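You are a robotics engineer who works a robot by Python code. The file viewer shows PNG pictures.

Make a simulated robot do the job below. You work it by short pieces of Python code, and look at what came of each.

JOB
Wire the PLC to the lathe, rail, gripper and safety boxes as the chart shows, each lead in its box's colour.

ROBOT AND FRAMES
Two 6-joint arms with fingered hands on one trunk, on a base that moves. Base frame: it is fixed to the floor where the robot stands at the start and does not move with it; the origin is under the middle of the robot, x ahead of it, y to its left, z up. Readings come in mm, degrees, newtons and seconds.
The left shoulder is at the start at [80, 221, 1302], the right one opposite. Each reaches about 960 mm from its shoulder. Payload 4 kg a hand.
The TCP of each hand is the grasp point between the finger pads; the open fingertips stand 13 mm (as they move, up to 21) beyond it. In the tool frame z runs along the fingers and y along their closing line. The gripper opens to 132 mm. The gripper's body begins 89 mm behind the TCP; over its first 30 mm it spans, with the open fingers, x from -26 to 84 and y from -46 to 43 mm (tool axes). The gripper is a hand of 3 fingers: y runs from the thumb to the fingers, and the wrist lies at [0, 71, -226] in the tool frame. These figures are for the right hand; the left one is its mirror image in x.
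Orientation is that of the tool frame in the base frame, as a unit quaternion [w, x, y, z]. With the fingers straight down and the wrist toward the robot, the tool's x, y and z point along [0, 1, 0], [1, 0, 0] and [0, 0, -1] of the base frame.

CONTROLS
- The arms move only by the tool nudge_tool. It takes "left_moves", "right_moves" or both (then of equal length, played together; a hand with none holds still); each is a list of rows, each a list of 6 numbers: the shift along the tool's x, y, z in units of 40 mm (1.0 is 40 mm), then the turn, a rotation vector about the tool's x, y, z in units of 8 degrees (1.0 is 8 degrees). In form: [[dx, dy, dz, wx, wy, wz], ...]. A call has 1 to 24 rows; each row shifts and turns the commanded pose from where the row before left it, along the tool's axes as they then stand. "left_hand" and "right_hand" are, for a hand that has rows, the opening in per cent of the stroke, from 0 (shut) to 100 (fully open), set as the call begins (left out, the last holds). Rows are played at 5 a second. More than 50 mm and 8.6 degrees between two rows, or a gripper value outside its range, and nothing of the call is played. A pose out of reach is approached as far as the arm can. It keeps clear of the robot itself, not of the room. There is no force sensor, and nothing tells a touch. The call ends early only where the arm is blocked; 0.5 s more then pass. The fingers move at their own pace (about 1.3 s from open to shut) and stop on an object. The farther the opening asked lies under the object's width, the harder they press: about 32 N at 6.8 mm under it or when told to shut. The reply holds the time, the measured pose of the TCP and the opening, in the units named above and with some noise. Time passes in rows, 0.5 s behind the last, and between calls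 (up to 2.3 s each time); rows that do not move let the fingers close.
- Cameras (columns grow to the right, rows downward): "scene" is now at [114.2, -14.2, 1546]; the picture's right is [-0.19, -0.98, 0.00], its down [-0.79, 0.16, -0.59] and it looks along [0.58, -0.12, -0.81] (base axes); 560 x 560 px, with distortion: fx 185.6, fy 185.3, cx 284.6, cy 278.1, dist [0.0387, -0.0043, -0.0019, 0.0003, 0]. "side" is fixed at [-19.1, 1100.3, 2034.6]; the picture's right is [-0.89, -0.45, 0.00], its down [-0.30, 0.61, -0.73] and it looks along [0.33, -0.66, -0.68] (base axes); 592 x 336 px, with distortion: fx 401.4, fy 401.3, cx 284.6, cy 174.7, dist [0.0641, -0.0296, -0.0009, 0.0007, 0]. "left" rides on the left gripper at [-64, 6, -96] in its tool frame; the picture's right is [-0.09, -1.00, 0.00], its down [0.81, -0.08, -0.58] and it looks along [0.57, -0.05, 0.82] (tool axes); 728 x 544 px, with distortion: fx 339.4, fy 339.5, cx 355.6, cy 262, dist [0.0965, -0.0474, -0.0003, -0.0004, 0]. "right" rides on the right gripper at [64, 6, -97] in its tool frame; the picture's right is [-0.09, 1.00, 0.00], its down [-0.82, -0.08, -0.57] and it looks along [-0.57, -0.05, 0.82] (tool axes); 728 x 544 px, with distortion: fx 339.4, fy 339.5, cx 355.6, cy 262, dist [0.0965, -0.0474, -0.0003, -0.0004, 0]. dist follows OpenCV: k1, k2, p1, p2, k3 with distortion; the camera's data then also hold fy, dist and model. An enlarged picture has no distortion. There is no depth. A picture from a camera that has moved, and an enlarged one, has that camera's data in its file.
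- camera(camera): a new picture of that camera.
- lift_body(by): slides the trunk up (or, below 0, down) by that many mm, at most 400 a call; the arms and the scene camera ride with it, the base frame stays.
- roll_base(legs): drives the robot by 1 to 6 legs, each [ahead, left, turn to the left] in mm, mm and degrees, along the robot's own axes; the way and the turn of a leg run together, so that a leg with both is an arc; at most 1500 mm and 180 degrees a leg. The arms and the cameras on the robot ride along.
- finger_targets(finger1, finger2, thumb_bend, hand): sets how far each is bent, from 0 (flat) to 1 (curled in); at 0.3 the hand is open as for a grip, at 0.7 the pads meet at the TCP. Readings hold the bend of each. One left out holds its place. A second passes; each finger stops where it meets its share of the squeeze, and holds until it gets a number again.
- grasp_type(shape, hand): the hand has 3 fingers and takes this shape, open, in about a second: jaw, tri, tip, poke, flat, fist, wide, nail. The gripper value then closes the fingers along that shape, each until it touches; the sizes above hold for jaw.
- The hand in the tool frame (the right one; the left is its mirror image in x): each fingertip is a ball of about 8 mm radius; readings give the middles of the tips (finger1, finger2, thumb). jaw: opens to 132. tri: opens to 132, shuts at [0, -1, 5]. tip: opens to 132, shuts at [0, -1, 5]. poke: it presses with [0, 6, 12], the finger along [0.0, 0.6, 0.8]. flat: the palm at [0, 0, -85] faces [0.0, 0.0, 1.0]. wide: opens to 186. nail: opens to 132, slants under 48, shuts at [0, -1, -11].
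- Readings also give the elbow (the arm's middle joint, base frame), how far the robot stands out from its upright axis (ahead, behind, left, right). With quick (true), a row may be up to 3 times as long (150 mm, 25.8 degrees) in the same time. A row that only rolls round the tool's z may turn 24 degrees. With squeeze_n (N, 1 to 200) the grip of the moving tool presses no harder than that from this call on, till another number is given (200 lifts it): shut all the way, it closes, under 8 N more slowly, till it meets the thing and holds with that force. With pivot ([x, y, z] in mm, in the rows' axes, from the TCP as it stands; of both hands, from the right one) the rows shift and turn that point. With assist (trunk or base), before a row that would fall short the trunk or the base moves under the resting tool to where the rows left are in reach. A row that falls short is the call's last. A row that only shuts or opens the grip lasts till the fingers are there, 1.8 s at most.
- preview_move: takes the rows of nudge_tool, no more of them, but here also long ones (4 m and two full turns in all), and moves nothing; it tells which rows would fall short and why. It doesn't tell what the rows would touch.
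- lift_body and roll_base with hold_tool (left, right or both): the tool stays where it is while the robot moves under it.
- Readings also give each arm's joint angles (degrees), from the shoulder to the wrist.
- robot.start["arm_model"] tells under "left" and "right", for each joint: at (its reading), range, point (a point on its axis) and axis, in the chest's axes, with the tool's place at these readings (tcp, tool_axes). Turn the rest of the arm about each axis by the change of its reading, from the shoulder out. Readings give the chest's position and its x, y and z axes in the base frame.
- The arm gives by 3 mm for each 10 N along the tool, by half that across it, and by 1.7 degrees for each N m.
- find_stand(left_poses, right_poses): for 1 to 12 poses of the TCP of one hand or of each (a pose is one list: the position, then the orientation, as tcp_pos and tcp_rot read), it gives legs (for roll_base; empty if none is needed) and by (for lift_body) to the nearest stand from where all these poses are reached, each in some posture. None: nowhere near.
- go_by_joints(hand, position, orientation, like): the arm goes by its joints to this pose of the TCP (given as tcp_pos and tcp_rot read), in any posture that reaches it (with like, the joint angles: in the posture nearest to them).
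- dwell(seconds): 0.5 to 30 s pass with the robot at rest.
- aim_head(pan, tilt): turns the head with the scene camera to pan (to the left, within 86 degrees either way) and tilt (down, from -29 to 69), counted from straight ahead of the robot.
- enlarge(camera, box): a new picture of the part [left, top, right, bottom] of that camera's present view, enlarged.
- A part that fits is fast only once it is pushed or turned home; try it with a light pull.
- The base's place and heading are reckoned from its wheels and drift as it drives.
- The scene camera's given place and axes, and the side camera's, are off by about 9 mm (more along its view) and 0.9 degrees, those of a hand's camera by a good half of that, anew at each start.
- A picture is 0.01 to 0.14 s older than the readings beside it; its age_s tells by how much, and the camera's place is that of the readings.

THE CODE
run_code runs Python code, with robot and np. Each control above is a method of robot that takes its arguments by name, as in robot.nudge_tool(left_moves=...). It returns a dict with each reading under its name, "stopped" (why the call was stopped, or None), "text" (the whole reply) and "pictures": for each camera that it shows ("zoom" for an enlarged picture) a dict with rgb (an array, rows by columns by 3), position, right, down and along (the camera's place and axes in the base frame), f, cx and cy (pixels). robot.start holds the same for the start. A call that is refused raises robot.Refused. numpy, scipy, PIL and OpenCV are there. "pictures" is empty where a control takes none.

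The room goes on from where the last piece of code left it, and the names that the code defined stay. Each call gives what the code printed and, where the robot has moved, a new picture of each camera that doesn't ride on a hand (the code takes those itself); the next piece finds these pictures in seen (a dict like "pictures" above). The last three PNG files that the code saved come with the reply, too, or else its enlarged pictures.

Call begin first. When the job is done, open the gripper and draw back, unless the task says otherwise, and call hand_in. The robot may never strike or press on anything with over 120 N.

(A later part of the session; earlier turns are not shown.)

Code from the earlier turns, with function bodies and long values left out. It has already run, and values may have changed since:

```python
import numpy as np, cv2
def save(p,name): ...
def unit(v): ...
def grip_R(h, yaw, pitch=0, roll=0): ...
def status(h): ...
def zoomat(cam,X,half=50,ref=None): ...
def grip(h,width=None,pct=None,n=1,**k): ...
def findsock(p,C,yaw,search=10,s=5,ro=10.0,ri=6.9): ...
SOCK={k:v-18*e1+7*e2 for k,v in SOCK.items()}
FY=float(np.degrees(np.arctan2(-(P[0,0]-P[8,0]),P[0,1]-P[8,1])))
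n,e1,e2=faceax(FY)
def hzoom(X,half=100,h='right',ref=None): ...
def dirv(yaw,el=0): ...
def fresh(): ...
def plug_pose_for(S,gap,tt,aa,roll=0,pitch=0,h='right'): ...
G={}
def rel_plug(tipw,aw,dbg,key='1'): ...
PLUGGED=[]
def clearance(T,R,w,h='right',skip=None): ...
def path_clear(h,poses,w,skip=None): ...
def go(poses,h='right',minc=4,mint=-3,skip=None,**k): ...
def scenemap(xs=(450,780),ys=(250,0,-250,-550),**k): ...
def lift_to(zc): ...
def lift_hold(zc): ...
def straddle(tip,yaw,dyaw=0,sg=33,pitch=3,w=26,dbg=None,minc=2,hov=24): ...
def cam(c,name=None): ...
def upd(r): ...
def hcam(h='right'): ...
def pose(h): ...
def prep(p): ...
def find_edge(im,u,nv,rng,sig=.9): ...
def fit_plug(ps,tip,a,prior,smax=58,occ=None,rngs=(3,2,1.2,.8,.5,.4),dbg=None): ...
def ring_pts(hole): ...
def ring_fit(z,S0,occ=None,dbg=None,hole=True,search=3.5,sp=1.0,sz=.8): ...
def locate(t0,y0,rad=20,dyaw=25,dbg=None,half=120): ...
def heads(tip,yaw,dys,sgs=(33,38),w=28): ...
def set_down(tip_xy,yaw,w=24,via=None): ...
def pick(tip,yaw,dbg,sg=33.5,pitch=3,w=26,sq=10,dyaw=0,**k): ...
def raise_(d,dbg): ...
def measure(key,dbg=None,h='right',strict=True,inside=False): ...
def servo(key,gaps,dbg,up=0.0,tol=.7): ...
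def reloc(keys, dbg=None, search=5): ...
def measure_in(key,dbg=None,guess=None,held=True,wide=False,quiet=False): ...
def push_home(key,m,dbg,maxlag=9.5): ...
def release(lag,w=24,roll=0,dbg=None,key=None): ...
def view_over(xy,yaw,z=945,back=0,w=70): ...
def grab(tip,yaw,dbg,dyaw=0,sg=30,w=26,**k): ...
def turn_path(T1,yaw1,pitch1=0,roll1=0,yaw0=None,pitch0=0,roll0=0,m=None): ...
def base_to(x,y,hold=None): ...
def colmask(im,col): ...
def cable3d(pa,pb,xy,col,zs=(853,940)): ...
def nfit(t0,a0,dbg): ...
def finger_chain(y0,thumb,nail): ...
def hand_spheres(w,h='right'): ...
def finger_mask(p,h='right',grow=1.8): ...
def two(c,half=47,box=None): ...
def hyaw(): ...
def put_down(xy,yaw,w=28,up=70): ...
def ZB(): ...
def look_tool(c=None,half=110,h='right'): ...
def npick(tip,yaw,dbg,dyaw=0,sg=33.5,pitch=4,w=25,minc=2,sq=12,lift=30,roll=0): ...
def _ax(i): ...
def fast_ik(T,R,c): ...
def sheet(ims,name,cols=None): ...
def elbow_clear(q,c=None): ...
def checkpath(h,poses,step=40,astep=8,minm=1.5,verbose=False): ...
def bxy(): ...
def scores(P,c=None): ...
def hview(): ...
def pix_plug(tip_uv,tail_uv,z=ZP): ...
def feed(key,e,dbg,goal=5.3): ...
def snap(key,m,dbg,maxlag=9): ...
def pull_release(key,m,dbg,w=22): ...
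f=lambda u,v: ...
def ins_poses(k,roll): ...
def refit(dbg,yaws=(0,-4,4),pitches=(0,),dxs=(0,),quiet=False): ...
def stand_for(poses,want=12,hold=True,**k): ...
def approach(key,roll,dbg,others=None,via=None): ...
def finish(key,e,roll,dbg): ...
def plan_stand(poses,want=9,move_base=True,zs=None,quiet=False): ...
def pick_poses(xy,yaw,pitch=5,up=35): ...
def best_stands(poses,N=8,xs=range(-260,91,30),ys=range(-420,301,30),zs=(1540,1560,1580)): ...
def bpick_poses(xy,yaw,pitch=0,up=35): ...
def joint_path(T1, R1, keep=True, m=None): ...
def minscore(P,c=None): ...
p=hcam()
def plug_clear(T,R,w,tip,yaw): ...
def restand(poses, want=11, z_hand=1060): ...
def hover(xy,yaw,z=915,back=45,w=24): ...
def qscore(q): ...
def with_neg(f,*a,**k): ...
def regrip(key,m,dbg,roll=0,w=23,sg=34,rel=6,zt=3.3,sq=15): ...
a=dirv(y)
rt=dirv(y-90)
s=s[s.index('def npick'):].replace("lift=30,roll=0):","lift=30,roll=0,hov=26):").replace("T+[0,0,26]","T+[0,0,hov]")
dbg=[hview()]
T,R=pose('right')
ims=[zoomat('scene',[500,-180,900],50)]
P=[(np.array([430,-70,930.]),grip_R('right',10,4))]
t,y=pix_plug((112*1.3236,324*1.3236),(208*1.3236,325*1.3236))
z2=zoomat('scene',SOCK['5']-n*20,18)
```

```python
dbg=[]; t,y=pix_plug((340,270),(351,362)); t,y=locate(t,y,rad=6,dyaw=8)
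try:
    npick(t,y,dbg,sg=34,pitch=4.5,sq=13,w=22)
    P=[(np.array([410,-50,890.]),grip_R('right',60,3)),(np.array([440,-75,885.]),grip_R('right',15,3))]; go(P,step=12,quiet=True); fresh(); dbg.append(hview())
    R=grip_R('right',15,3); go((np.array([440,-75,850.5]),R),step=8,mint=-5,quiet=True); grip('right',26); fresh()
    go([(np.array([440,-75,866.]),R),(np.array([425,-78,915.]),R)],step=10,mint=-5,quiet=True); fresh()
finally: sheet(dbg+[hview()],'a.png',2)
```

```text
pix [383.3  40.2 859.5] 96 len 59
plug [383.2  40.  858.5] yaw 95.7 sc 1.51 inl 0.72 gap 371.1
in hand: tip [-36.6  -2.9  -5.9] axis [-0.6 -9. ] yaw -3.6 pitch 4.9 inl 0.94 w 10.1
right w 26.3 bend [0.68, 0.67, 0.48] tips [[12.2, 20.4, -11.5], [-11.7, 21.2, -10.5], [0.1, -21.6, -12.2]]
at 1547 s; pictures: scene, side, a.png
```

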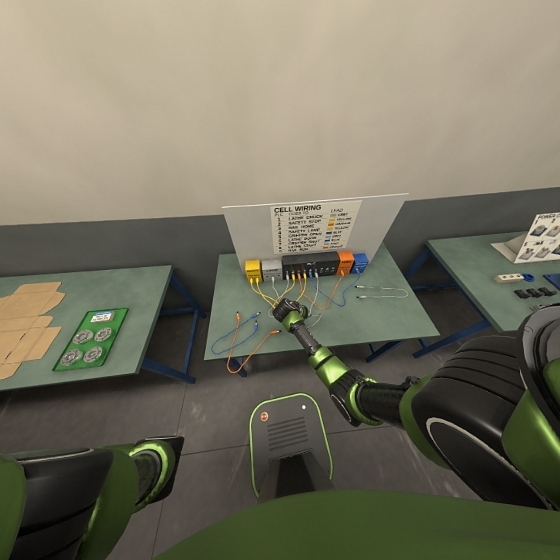

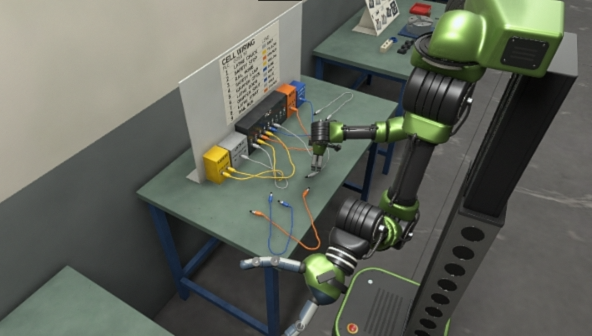

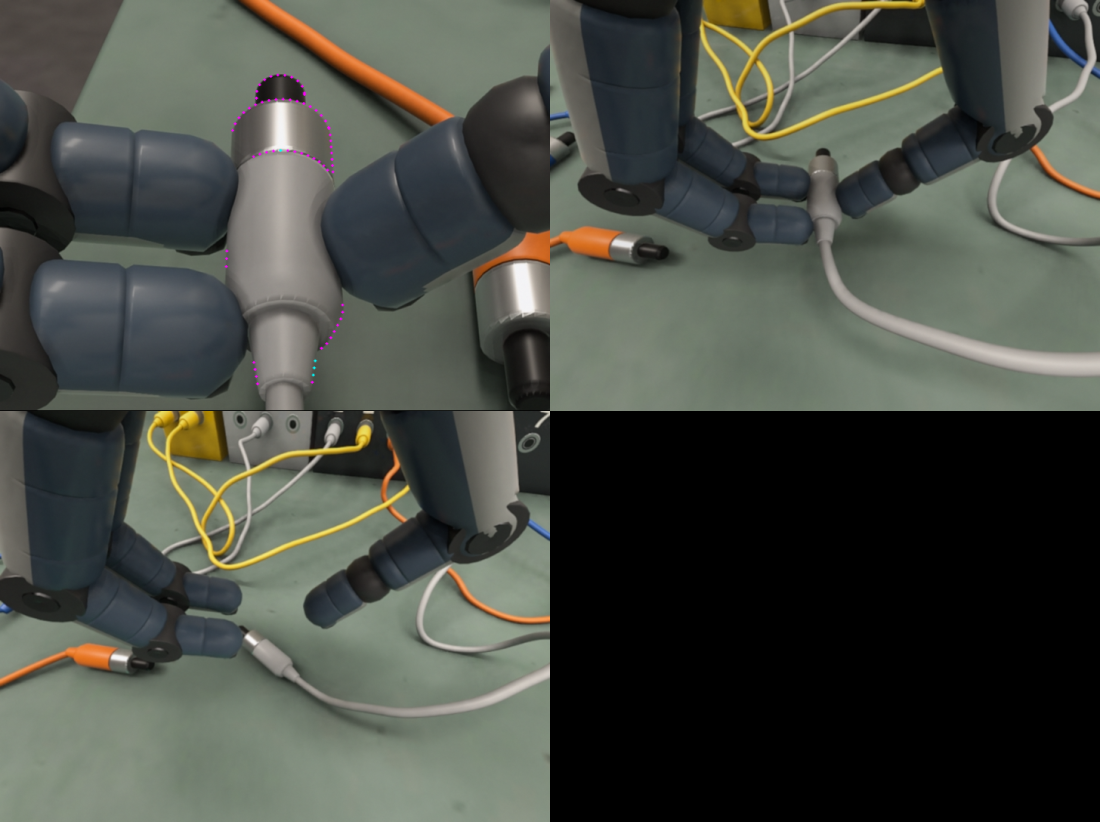

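```python
t,y=pix_plug((243*1.3236,(629-410)*1.3236),(299*1.3236,(678-410)*1.3236))
def jins_poses(k,roll):
    Pi,Ri=plug_pose_for(SOCK[k],18,np.array([-34,0,5.5]),unit([-1,0,.03]),roll); return [(Pi,Ri),(Pi+n*30,Ri),(Pi-n*60+[0,0,20],Ri),(Pi+n*20-Ri[:,2]*40,Ri)]
def jpick_poses(xy,yaw,up=60):
    R=grip_R('right',yaw,0); T=np.array([xy[0],xy[1],864.])-dirv(yaw)*34; return [(T,R),(T+[0,0,up],R)]
T,R=pose('right'); go((T+[0,0,60],R),quiet=True)
upd(robot.grasp_type(shape='jaw',hand='right')); grip('right',22)
with_neg(restand,jpick_poses(t[:2],y)+jins_poses('DOOR',-18),want=12)
Pi,Ri=jins_poses('DOOR',-18)[0]
go([(Pi-n*90+[0,0,70],Ri),(Pi-n*30+[0,0,25],Ri)],quiet=True); fresh()
p=hzoom(SOCK['DOOR'],170)
for k in ('DOOR','START'):
    X,sc,_,xy=findsock(p,SOCK[k],FY,14); print(k,round(sc,2),np.round(xy,1))
save(hview(),'a.png')
```

```text
pix [459.2 -46.  859.5] 55 len 55
right w 22.4 bend [0.63, 0.64, 0.63] tips [[12.4, 19.4, 4.7], [-12.0, 18.8, 4.0], [0.2, -19.8, 4.1]]
stand [  66.   240.  1460.     5.3]
base [64.5, 234.6, -0.0] None
path fails at [613.8  44.6 976.3] [ -18.6   19.3    0.    85.   -61.  -115.   -89.5] 5.8
Traceback (most recent call last):
  File "code225", line 10, in <module>
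    go([(Pi-n*90+[0,0,70],Ri),(Pi-n*30+[0,0,25],Ri)],quiet=True); fresh()
    ~~^^^^^^^^^^^^^^^^^^^^^^^^^^^^^^^^^^^^^^^^^^^^^^^^^^^^^^^^^^
RuntimeError: path not reachable
at 1559 s; pictures: scene, side
```

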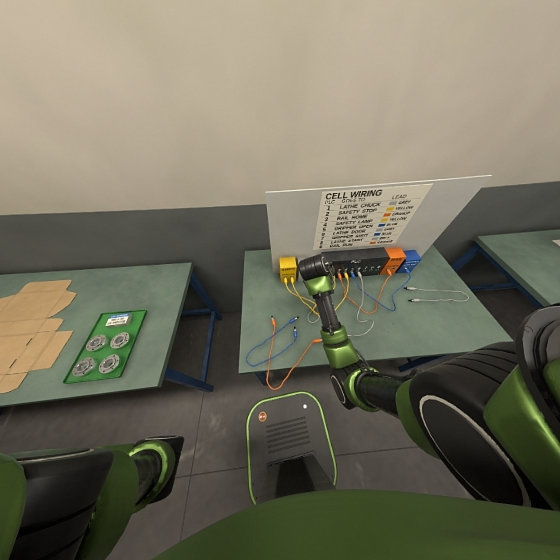

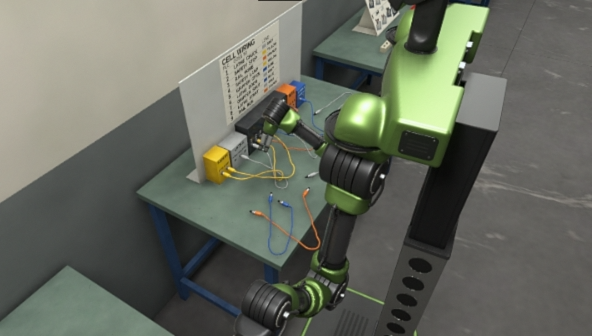

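```python
scores(jpick_poses(t[:2],y)+jins_poses('DOOR',-18))
go([(Pi-n*70+[0,0,55],grip_R('right',FY,12,-12)),(Pi-n*28+[0,0,18],Ri)],quiet=True); fresh()
p=hzoom(SOCK['DOOR'],170)
for k in ('DOOR','START'):
    X,sc,_,xy=findsock(p,SOCK[k],FY,14); print(k,round(sc,2),np.round(xy,1))
save(hview(),'a.png')
```

```text
[440. -74. 864.] (array([  12.,  -21.,    0.,  116.,  -18.,  -59., -152.]), np.float64(11.8), 193)
[440. -74. 924.] (array([  12.,  -20.,    0.,  126.,  -16.,  -69., -156.]), np.float64(9.8), 231)
[704.  38. 906.] (array([ -16.,   36.,    0.,   46.,  -55., -101.,  -72.]), np.float64(12.7), 220)
[733.  35. 906.] (array([-15.,  46.,   0.,  28., -54., -96., -66.]), np.float64(4.7), 235)
[644.  42. 926.] (array([ -18.,   24.,    0.,   70.,  -57., -110.,  -80.]), np.float64(5.4), 196)
[723.  49. 944.] (array([ -16.,   40.,    0.,   46.,  -56., -104.,  -75.]), np.float64(11.1), 251)
DOOR 0.51 [ 1.6 -1. ]
START 0.1 [5.8 1.7]
at 1561 s; pictures: scene, side, a.png
```

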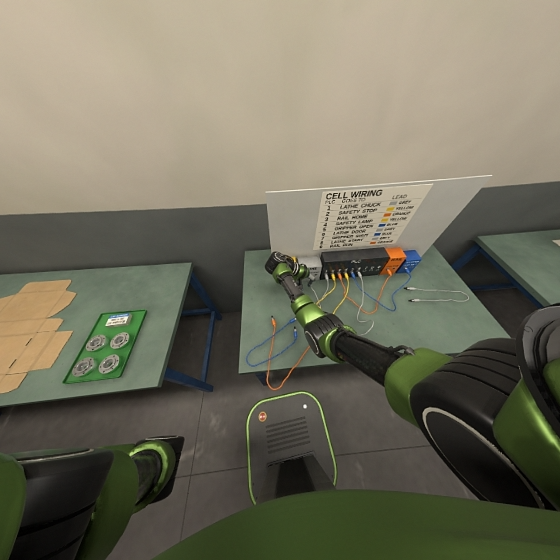

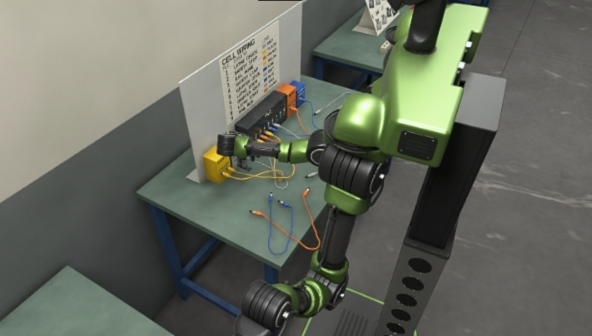

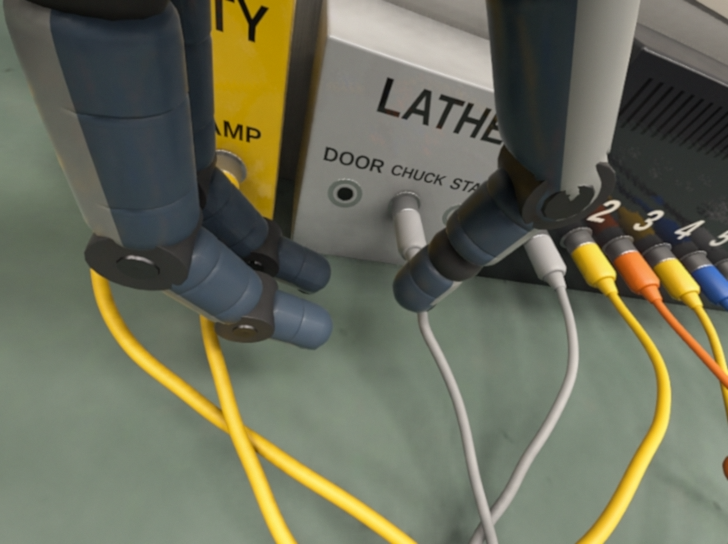

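```python
dbg=[]
d=reloc(['DOOR'],dbg,4)
Pi,Ri=jins_poses('DOOR',-18)[0]; go((Pi-n*5+[0,0,4],Ri),step=10,quiet=True); fresh()
d=reloc(['DOOR'],dbg,2.5); print(SOCK['DOOR'])
go([(Pi-n*60+[0,0,50],grip_R('right',FY,12,-12))],quiet=True)
hover(t[:2],y,z=925); dbg.append(hview()); sheet(dbg,'a.png',2); save(hview(),'b.png')
```

```text
reloc DOOR [ 2.1 -2.3 -0.3] 110 129
reloc DOOR [-1.5 -1.1 -0.8] 111 129
[756.1  29.  902.1]
min score 5.8
at 1569 s; pictures: scene, side, a.png, b.png
```

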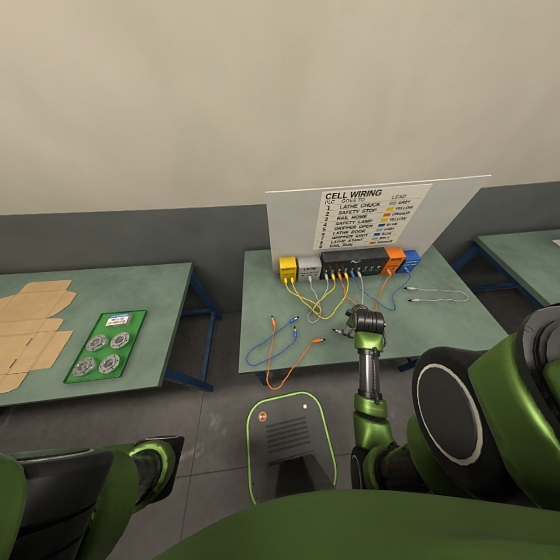

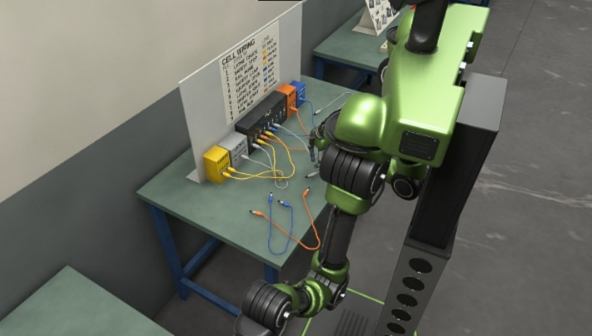

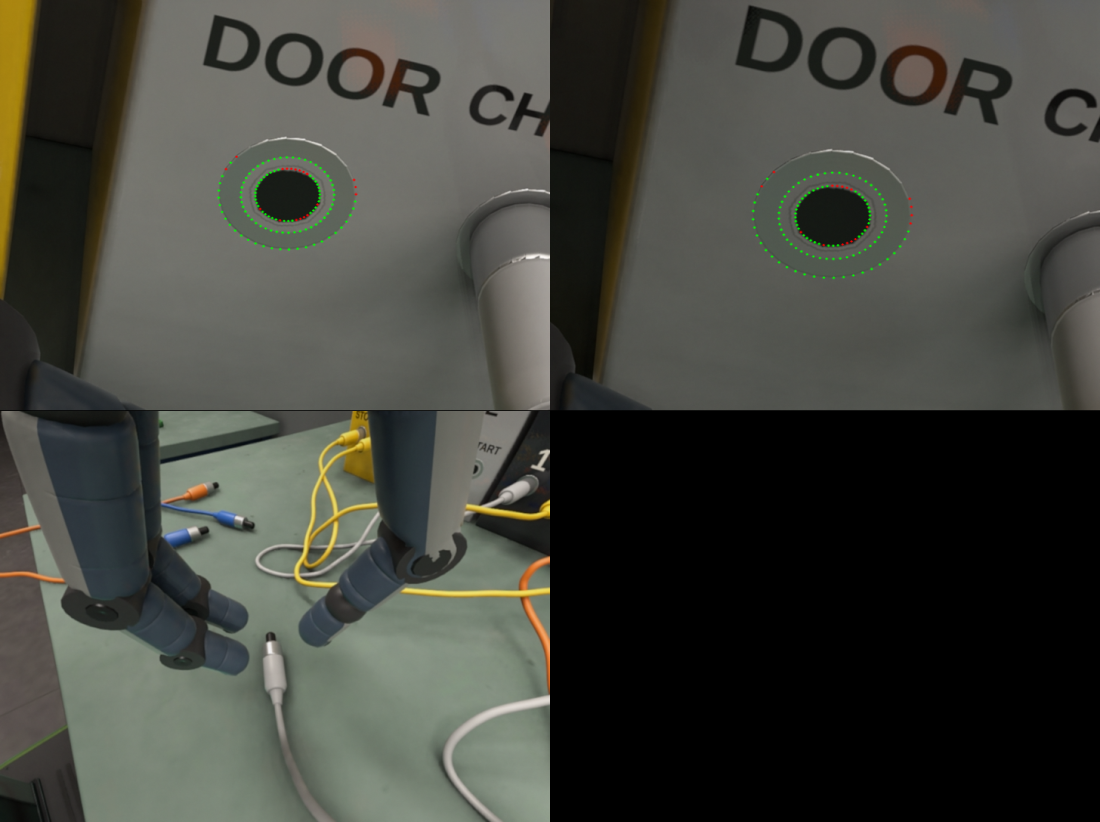

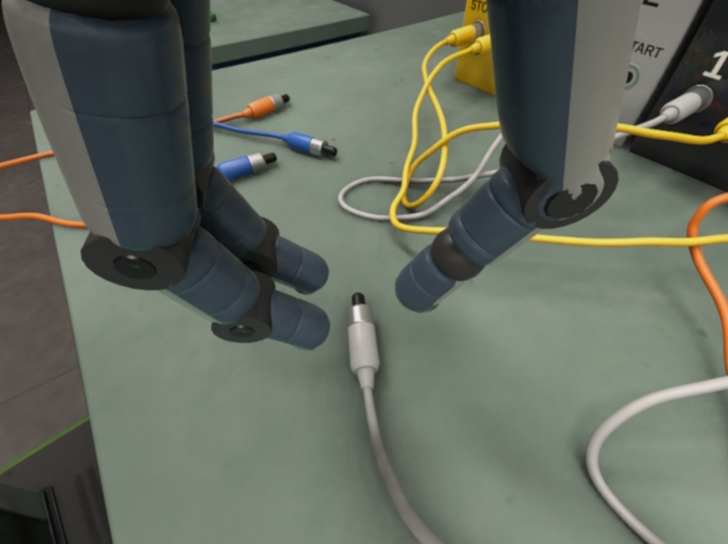

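```python
src='''
def japproach(key,roll,dbg,via):
    Pi,Ri=plug_pose_for(SOCK[key],16,G['tt'],G['aa'],roll)
    go(via+[(Pi-n*25+[0,0,18],Ri)],step=25,astep=7,quiet=True); refit([],(0,),(0,))
    Pi,Ri=plug_pose_for(SOCK[key],15,G['tt'],G['aa'],roll); go((Pi,Ri),step=12,minc=1.5,quiet=True); fresh()
    return servo(key,[8,2.5],dbg,up=.7)
def jfinish(key,e,roll,dbg,w=20):
    m=feed(key,e,dbg)
    m=regrip(key,m,dbg,roll=roll,w=w,sg=34.8,rel=6,zt=3.3,sq=18)
    m=snap(key,m,dbg,maxlag=8.5)
    if not m['home']: raise RuntimeError('not home')
    return m
'''
open('lib34.py','w').write(src); exec(src)
dbg=[]; t,y=pix_plug((358,292),(367,389)); t,y=locate(t,y,rad=6,dyaw=8)
try:
    grab(t,y,dbg,sg=33.5,w=24)
    e=japproach('DOOR',-18,dbg,[(np.array([470,-55,955.]),grip_R('right',40,8)),(np.array([590,20,970.]),grip_R('right',5,14,-8))])
finally: sheet(dbg[:1]+dbg[-3:],'a.png',2)
```

```text
pix [461.6 -40.6 859.5] 55 len 60
plug [460.3 -41.4 859.4] yaw 55.6 sc 1.70 inl 0.88 gap 288.9
hover fit [460.7 -43.4 858.7] [55.5 -0.4] inl 0.88
down at [441.7 -70.2 864.9] in hand: tip [-33.8  -0.7   6.1] axis at x=0 [-0.7  6.1] yaw -0.0 pitch -0.0 inl 0.99
right w 9.5 bend [0.66, 0.66, 0.67] tips [[12.1, 14.5, 6.1], [-11.9, 14.2, 6.1], [0.0, -15.1, 5.1]]
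in hand: tip [-33.8   0.4   6. ] axis at x=0 [0.2 6.2] yaw 0.4 pitch -0.4 inl 1.00
w 12.0
in hand: tip [-34.2   0.5   6.7] axis [0.2 7. ] yaw 0.5 pitch -0.6 inl 0.95 w 12.0
DOOR gap 14.9 right -1.6 up 0.1 | yaw -0.1 el -0.0 | tip [-33.9  -0.2   6.8] cz 7.1 inl 0.96 ring 109/129 jump 1.4 w 10.9
DOOR gap 7.3 right -1.4 up 0.1 | yaw -0.1 el -0.1 | tip [-33.9  -0.2   6.8] cz 7.0 inl 0.97 ring 85/111 jump 1.9 w 10.9
DOOR gap 3.3 right 1.7 up -0.5 | yaw -0.3 el -0.5 | tip [-33.7   0.    7.1] cz 7.1 inl 0.94 ring 78/90 jump 1.1 w 10.4
DOOR gap 2.4 right -0.3 up -0.7 | yaw -0.2 el -0.5 | tip [-33.7   0.1   7.2] cz 7.1 inl 0.95 ring 76/89 jump 1.1 w 10.4
at 1586 s; pictures: scene, side, a.png
```

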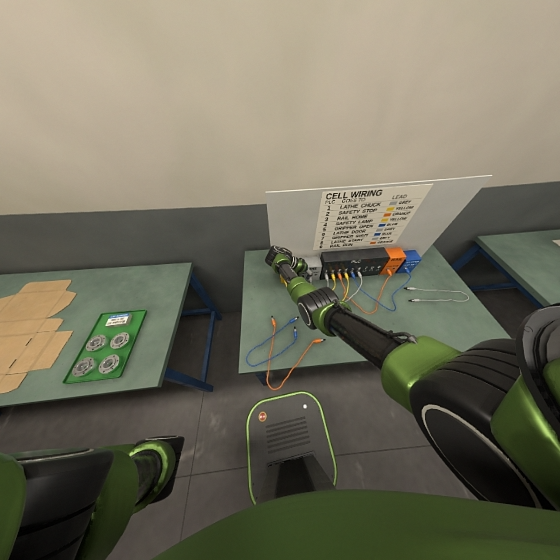

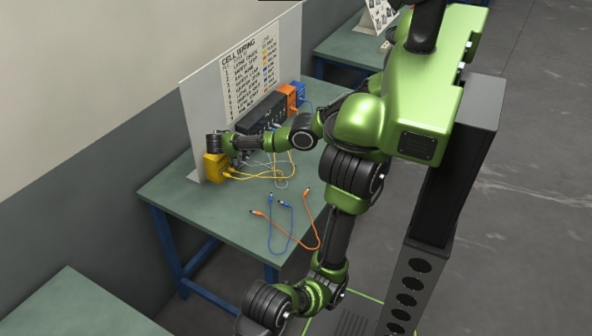

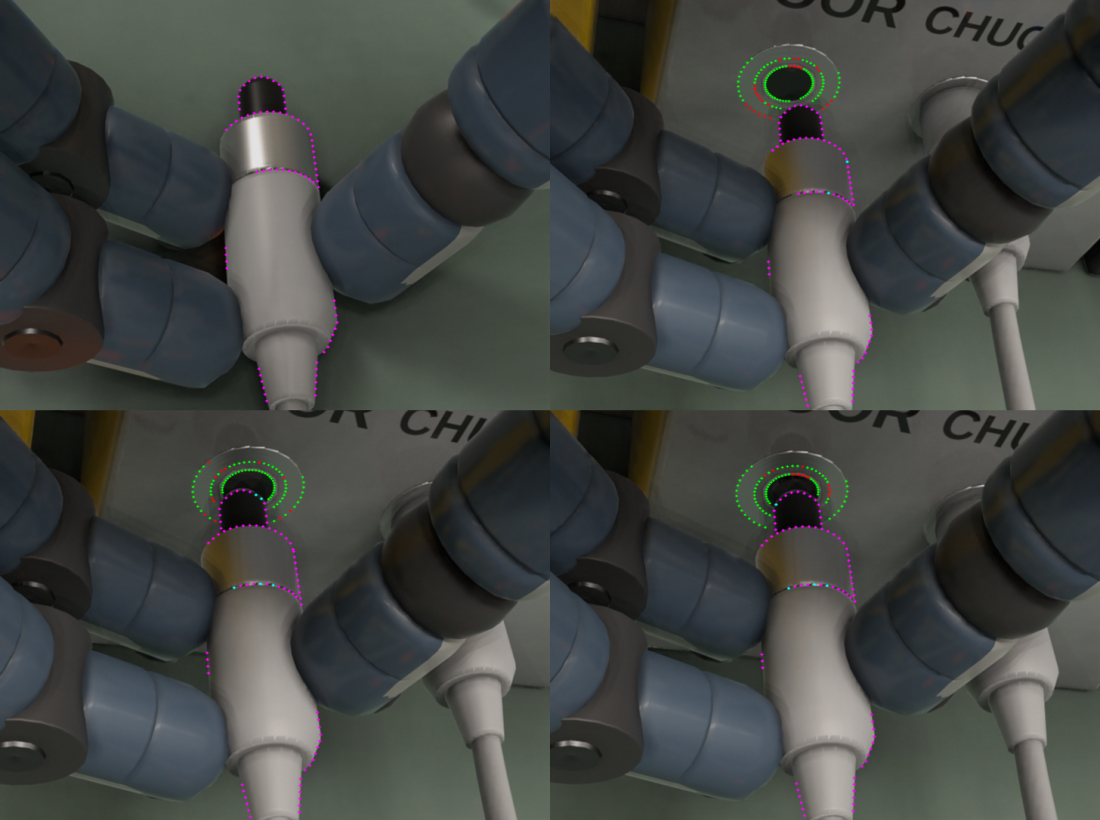

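```python
dbg=[]
try: m=feed('DOOR',e,dbg)
finally: sheet(dbg[-4:],'a.png',2)
```

```text
DOOR depth 2.1 yaw 0.5 el 0.0 | tip [-33.8   0.4   7.1] cy -0.3 cz 7.6 inl 0.92 ring 46 | tcp-face 31.6 w 10.1 roll -18.0 pitch -0.6 yaw -0.6
   cmd 4.9 lag 0.8 slip -0.1 rot 1.0
DOOR depth 3.3 yaw 0.6 el 0.7 | tip [-34.    0.3   7.3] cy -0.3 cz 8.3 inl 0.92 ring 35 | tcp-face 30.6 w 9.7 roll -18.2 pitch -0.7 yaw -0.7
   cmd 7.9 lag 2.6 slip -0.3 rot 1.7
DOOR depth 6.0 yaw 0.4 el 1.1 | tip [-33.6   0.1   6.9] cy -0.3 cz 8.0 inl 0.95 ring 23 | tcp-face 27.5 w 9.7 roll -18.1 pitch -0.7 yaw -0.6
   cmd 9.9 lag 2.0 slip 0.1 rot 2.0
at 1588 s; pictures: scene, side, a.png
```

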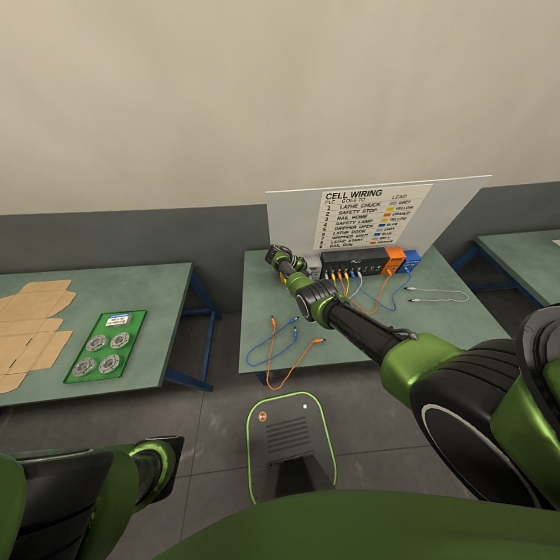

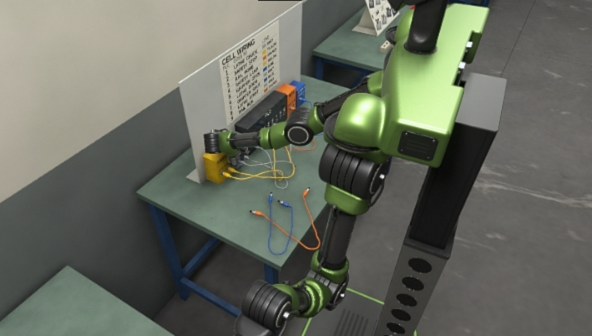

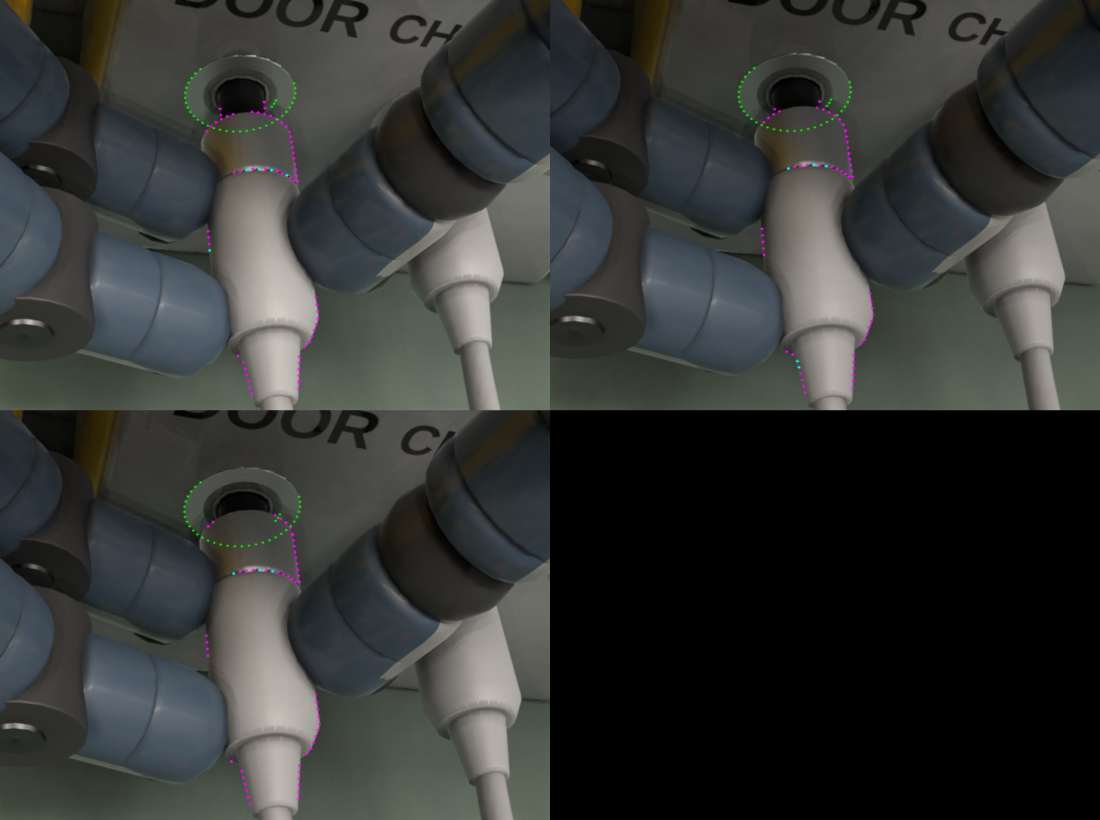

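```python
dbg=[]
try:
    m=regrip('DOOR',m,dbg,roll=-18,w=20.5,sg=34.8,rel=6,zt=3.3,sq=18)
    m=snap('DOOR',m,dbg,maxlag=8.5)
finally: sheet(dbg[-6:],'a.png',3)
```

```text
right w 19.7 bend [0.64, 0.64, 0.64] tips [[11.9, 18.0, 5.2], [-12.2, 18.0, 5.3], [0.0, -18.6, 3.4]]
DOOR depth 5.2 yaw 0.0 el 0.2 | tip [-32.3   0.6   7.9] cy 0.3 cz 8.3 inl 0.90 ring 26 | tcp-face 27.1 w 19.6 roll -18.1 pitch -0.6 yaw -0.6
DOOR depth 5.4 yaw 0.5 el 1.7 | tip [-35.3  -0.7   7.1] cy -0.6 cz 4.4 inl 0.84 ring 21 | tcp-face 30.4 w 19.6 roll -17.7 pitch 6.0 yaw 0.1
DOOR depth 5.3 yaw 0.5 el 2.1 | tip [-35.   -0.7   6.7] cy -0.8 cz 3.6 inl 0.88 ring 23 | tcp-face 30.3 w 20.0 roll -18.2 pitch 7.2 yaw -0.2
right w 12.5 bend [0.68, 0.67, 0.66] tips [[12.3, 11.7, 5.2], [-10.8, 13.0, 5.7], [0.3, -13.3, 3.0]]
DOOR depth 6.5 yaw 0.2 el 2.7 | tip [-36.1  -0.5   6.6] cy -0.2 cz 3.7 inl 0.90 ring 21 | tcp-face 30.1 w 12.5 roll -18.2 pitch 7.2 yaw -0.2
DOOR depth 6.8 yaw 0.0 el 0.6 | tip [-36.1  -0.4   6.6] cy -0.1 cz 3.7 inl 0.90 ring 22 | tcp-face 29.8 w 12.5 roll -18.2 pitch 5.2 yaw 0.3
DOOR depth 6.7 yaw 0.4 el 0.6 | tip [-35.5  -0.2   6. ] cy -0.1 cz 3.3 inl 0.94 ring 21 | tcp-face 29.1 w 12.6 roll -18.3 pitch 5.1 yaw 0.3
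   cmd 2.5 lag 1.7 slip 0.6
DOOR depth 7.2 yaw 0.1 el 1.6 | tip [-35.4  -0.7   5.5] cy -0.3 cz 3.4 inl 0.94 ring 23 | tcp-face 28.6 w 12.2 roll -18.4 pitch 4.9 yaw 0.3
   cmd 5.0 lag 3.9 slip 0.6
DOOR depth 8.1 yaw -0.3 el 1.4 | tip [-34.7  -0.9   4.9] cy -0.3 cz 2.7 inl 0.98 ring 18 | tcp-face 26.9 w 12.2 roll -18.4 pitch 5.0 yaw 0.3
   cmd 7.5 lag 4.1 slip 1.4
DOOR depth 11.9 yaw -0.3 el 0.9 | tip [-34.   -0.7   4. ] cy -0.2 cz 1.5 inl 0.98 ring 10 | tcp-face 22.3 w 12.2 roll -18.4 pitch 5.0 yaw 0.3
   cmd 10.0 lag 1.9 slip 2.1
DOOR depth 12.2 yaw -0.2 el 1.0 | tip [-34.2  -0.7   4.3] cy -0.2 cz 1.8 inl 0.96 ring 10 | tcp-face 22.2 w 12.2 roll -18.4 pitch 5.0 yaw 0.3
   cmd 11.5 lag 3.4 slip 1.9
at 1599 s; pictures: scene, side, a.png
```

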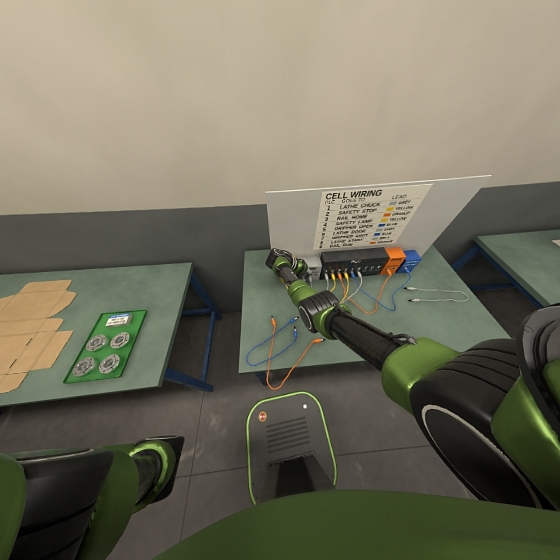

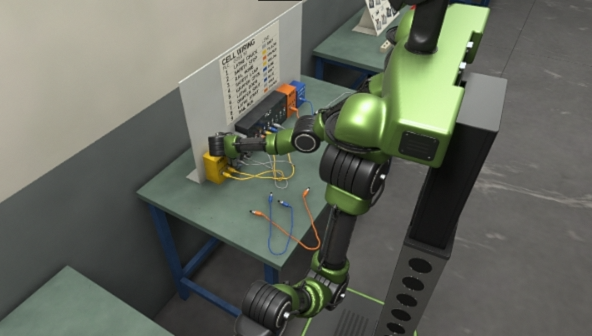

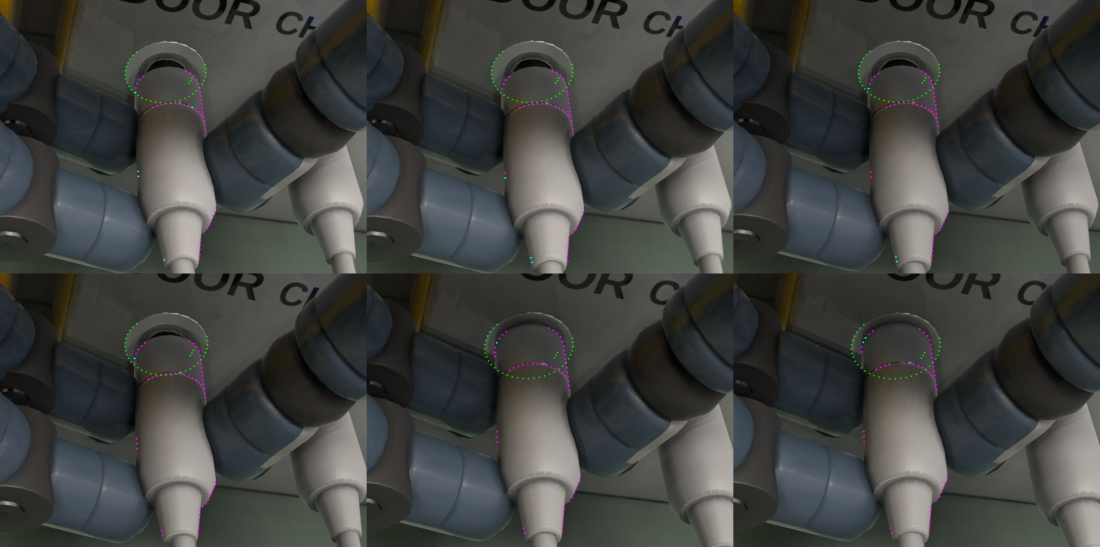

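```python
import inspect
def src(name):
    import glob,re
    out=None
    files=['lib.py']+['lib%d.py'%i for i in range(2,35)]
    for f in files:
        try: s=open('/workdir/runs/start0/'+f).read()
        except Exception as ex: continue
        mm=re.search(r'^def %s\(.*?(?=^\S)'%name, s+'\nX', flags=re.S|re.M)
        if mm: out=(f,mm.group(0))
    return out
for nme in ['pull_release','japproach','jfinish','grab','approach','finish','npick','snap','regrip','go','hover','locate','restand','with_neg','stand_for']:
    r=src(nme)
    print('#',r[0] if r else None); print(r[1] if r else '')
print(m)
```

```text
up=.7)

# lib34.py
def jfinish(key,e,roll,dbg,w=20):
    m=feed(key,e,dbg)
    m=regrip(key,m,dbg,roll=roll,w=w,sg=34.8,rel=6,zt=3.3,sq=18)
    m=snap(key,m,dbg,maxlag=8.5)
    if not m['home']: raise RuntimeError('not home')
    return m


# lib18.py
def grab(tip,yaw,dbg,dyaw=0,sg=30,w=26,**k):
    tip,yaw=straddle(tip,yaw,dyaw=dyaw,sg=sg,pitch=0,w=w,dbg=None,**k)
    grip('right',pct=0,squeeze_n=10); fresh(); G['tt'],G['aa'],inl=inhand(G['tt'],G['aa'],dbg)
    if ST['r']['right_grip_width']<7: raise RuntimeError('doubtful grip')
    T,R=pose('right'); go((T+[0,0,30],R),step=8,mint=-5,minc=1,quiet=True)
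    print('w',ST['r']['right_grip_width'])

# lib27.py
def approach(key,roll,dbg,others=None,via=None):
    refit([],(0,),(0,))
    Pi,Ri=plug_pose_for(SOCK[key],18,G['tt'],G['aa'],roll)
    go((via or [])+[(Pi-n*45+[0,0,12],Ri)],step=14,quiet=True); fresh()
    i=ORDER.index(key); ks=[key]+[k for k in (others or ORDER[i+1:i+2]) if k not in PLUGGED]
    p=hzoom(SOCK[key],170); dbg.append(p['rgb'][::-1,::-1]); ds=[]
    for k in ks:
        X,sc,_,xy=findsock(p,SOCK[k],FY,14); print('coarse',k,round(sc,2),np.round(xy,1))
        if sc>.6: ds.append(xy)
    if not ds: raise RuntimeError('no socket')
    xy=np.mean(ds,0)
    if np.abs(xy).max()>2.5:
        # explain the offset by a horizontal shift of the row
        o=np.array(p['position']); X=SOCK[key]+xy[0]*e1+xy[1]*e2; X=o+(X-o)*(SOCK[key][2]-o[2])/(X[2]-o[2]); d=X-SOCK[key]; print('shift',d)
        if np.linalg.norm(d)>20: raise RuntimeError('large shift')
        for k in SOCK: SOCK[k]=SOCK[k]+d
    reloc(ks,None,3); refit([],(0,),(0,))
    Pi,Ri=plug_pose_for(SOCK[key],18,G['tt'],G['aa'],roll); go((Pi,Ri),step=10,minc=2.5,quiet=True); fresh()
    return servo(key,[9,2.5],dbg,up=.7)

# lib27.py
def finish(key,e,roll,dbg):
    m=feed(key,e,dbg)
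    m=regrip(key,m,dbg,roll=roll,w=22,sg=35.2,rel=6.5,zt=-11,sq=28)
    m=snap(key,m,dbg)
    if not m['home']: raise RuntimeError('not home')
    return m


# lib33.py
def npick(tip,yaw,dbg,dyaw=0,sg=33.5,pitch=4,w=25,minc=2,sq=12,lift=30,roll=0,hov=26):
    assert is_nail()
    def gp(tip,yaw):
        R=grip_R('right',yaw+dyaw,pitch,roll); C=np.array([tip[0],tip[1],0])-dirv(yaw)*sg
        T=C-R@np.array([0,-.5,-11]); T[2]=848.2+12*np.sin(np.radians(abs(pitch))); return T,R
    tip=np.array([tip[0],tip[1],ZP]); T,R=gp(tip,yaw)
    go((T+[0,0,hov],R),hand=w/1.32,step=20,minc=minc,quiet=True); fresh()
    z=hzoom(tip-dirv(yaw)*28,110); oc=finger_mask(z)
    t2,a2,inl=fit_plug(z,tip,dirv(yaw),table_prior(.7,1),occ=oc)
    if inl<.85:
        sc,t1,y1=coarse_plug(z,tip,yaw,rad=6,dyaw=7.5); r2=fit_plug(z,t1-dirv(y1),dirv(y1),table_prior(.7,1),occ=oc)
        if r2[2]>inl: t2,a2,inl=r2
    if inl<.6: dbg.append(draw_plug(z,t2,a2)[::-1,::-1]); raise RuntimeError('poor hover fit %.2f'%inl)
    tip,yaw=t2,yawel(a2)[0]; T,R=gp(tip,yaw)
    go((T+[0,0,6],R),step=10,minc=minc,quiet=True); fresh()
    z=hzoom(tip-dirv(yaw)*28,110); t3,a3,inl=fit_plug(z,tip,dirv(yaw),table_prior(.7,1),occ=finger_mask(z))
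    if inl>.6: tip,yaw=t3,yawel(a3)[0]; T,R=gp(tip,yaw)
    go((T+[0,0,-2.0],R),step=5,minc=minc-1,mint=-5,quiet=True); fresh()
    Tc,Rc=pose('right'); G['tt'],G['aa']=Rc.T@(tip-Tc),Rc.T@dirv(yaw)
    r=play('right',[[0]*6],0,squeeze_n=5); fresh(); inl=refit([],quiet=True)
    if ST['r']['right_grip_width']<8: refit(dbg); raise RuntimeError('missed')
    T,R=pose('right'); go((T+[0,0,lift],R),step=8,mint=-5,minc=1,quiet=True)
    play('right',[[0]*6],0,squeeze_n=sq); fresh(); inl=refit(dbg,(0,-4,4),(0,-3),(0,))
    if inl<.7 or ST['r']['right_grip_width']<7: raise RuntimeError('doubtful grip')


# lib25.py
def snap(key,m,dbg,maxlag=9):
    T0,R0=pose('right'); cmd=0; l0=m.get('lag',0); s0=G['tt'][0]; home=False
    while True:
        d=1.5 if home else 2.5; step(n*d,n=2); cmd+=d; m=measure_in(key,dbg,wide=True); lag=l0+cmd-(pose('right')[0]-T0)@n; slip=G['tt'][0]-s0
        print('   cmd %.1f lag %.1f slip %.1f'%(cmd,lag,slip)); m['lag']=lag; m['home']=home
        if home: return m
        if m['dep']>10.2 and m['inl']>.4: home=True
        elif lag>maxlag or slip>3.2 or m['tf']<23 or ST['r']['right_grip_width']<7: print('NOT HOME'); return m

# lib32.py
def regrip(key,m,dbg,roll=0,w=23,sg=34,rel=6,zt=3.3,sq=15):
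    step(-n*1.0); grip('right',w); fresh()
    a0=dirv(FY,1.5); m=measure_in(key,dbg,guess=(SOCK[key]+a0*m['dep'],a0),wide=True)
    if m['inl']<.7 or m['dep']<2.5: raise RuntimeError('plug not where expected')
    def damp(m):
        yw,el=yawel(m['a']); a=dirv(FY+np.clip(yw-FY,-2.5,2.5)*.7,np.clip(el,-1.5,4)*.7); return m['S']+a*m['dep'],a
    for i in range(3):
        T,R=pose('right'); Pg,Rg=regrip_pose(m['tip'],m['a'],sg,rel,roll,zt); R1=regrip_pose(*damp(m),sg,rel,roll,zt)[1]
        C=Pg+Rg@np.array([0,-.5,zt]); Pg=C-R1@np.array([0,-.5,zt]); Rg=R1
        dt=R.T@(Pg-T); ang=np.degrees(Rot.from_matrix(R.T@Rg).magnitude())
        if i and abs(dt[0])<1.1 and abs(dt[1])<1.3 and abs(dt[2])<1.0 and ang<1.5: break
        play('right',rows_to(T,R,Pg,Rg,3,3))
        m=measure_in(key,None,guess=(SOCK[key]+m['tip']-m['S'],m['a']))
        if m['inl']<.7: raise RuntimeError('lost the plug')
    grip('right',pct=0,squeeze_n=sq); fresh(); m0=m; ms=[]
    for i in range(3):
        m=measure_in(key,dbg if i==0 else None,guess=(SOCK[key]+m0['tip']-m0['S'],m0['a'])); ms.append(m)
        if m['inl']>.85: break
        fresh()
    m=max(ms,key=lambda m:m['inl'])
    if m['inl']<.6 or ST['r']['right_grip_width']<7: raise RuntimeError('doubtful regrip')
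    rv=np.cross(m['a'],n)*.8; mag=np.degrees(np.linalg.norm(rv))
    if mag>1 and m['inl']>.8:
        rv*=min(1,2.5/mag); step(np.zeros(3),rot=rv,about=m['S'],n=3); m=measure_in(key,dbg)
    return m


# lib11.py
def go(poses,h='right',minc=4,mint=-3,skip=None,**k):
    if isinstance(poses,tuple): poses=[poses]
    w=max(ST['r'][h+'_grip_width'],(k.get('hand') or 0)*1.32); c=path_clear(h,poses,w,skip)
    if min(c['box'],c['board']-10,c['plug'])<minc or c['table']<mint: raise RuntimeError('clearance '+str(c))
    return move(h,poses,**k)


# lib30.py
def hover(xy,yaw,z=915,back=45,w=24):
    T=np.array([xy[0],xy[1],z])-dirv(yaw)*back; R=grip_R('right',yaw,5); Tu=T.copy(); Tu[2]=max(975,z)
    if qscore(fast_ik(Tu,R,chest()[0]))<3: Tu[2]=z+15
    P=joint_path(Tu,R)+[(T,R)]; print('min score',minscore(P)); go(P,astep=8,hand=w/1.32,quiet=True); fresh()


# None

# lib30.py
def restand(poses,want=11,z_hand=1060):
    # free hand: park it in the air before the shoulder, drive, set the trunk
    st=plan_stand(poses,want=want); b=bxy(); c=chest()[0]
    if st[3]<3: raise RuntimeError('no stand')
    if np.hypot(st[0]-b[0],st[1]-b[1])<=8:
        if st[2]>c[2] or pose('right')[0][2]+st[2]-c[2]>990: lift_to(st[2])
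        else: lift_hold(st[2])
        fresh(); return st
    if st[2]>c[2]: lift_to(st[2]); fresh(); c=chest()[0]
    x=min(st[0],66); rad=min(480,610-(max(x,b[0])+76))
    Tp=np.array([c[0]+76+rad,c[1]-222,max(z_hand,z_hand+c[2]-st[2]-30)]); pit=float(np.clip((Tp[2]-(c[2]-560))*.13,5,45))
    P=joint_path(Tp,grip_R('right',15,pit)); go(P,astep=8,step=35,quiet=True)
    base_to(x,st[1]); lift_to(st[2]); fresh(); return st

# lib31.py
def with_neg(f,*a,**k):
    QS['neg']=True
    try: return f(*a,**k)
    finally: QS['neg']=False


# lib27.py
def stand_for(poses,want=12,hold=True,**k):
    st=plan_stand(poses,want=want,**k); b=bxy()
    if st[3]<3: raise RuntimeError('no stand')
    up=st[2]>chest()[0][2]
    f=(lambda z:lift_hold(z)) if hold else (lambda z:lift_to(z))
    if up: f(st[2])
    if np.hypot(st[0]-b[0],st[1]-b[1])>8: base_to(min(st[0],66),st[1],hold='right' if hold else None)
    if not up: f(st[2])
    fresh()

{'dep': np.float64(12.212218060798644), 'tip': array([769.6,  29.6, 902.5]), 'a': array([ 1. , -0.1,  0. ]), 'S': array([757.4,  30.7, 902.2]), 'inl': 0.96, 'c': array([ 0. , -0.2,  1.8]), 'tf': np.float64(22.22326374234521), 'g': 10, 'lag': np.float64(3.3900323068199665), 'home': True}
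at 1599 s; pictures: none, as the robot has not moved
```

```python
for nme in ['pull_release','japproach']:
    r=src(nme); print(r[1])
dbg=[]
pull_release('DOOR',m,dbg,w=20.5)
T,R=pose('right'); print(T, PLUGGED)
sheet(dbg) if dbg else None
```

```text
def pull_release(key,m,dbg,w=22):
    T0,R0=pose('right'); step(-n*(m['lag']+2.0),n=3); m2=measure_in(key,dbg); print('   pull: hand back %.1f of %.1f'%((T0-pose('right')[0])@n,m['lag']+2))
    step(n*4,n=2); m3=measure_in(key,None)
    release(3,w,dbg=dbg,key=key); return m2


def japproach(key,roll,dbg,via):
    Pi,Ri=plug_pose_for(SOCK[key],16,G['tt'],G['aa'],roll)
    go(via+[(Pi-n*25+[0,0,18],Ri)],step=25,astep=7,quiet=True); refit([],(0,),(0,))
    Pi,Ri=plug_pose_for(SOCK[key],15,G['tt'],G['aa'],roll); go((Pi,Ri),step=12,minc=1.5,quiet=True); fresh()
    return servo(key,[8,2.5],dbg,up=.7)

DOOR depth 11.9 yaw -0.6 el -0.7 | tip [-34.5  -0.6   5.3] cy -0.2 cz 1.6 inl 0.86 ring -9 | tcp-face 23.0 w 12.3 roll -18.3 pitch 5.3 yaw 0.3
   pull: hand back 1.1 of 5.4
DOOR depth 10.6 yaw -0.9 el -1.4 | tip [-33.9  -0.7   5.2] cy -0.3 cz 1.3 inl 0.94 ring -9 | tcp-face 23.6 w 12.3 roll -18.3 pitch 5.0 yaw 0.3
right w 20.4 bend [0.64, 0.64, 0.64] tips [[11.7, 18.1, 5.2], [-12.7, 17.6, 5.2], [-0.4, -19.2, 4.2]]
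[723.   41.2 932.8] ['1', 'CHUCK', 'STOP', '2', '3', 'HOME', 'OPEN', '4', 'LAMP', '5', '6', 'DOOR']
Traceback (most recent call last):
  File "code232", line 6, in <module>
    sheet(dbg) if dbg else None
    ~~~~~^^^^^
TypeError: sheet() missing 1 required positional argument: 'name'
at 1605 s; pictures: scene, side, 3137_zoom.png, 3140_zoom.png, 3148_zoom.png
```

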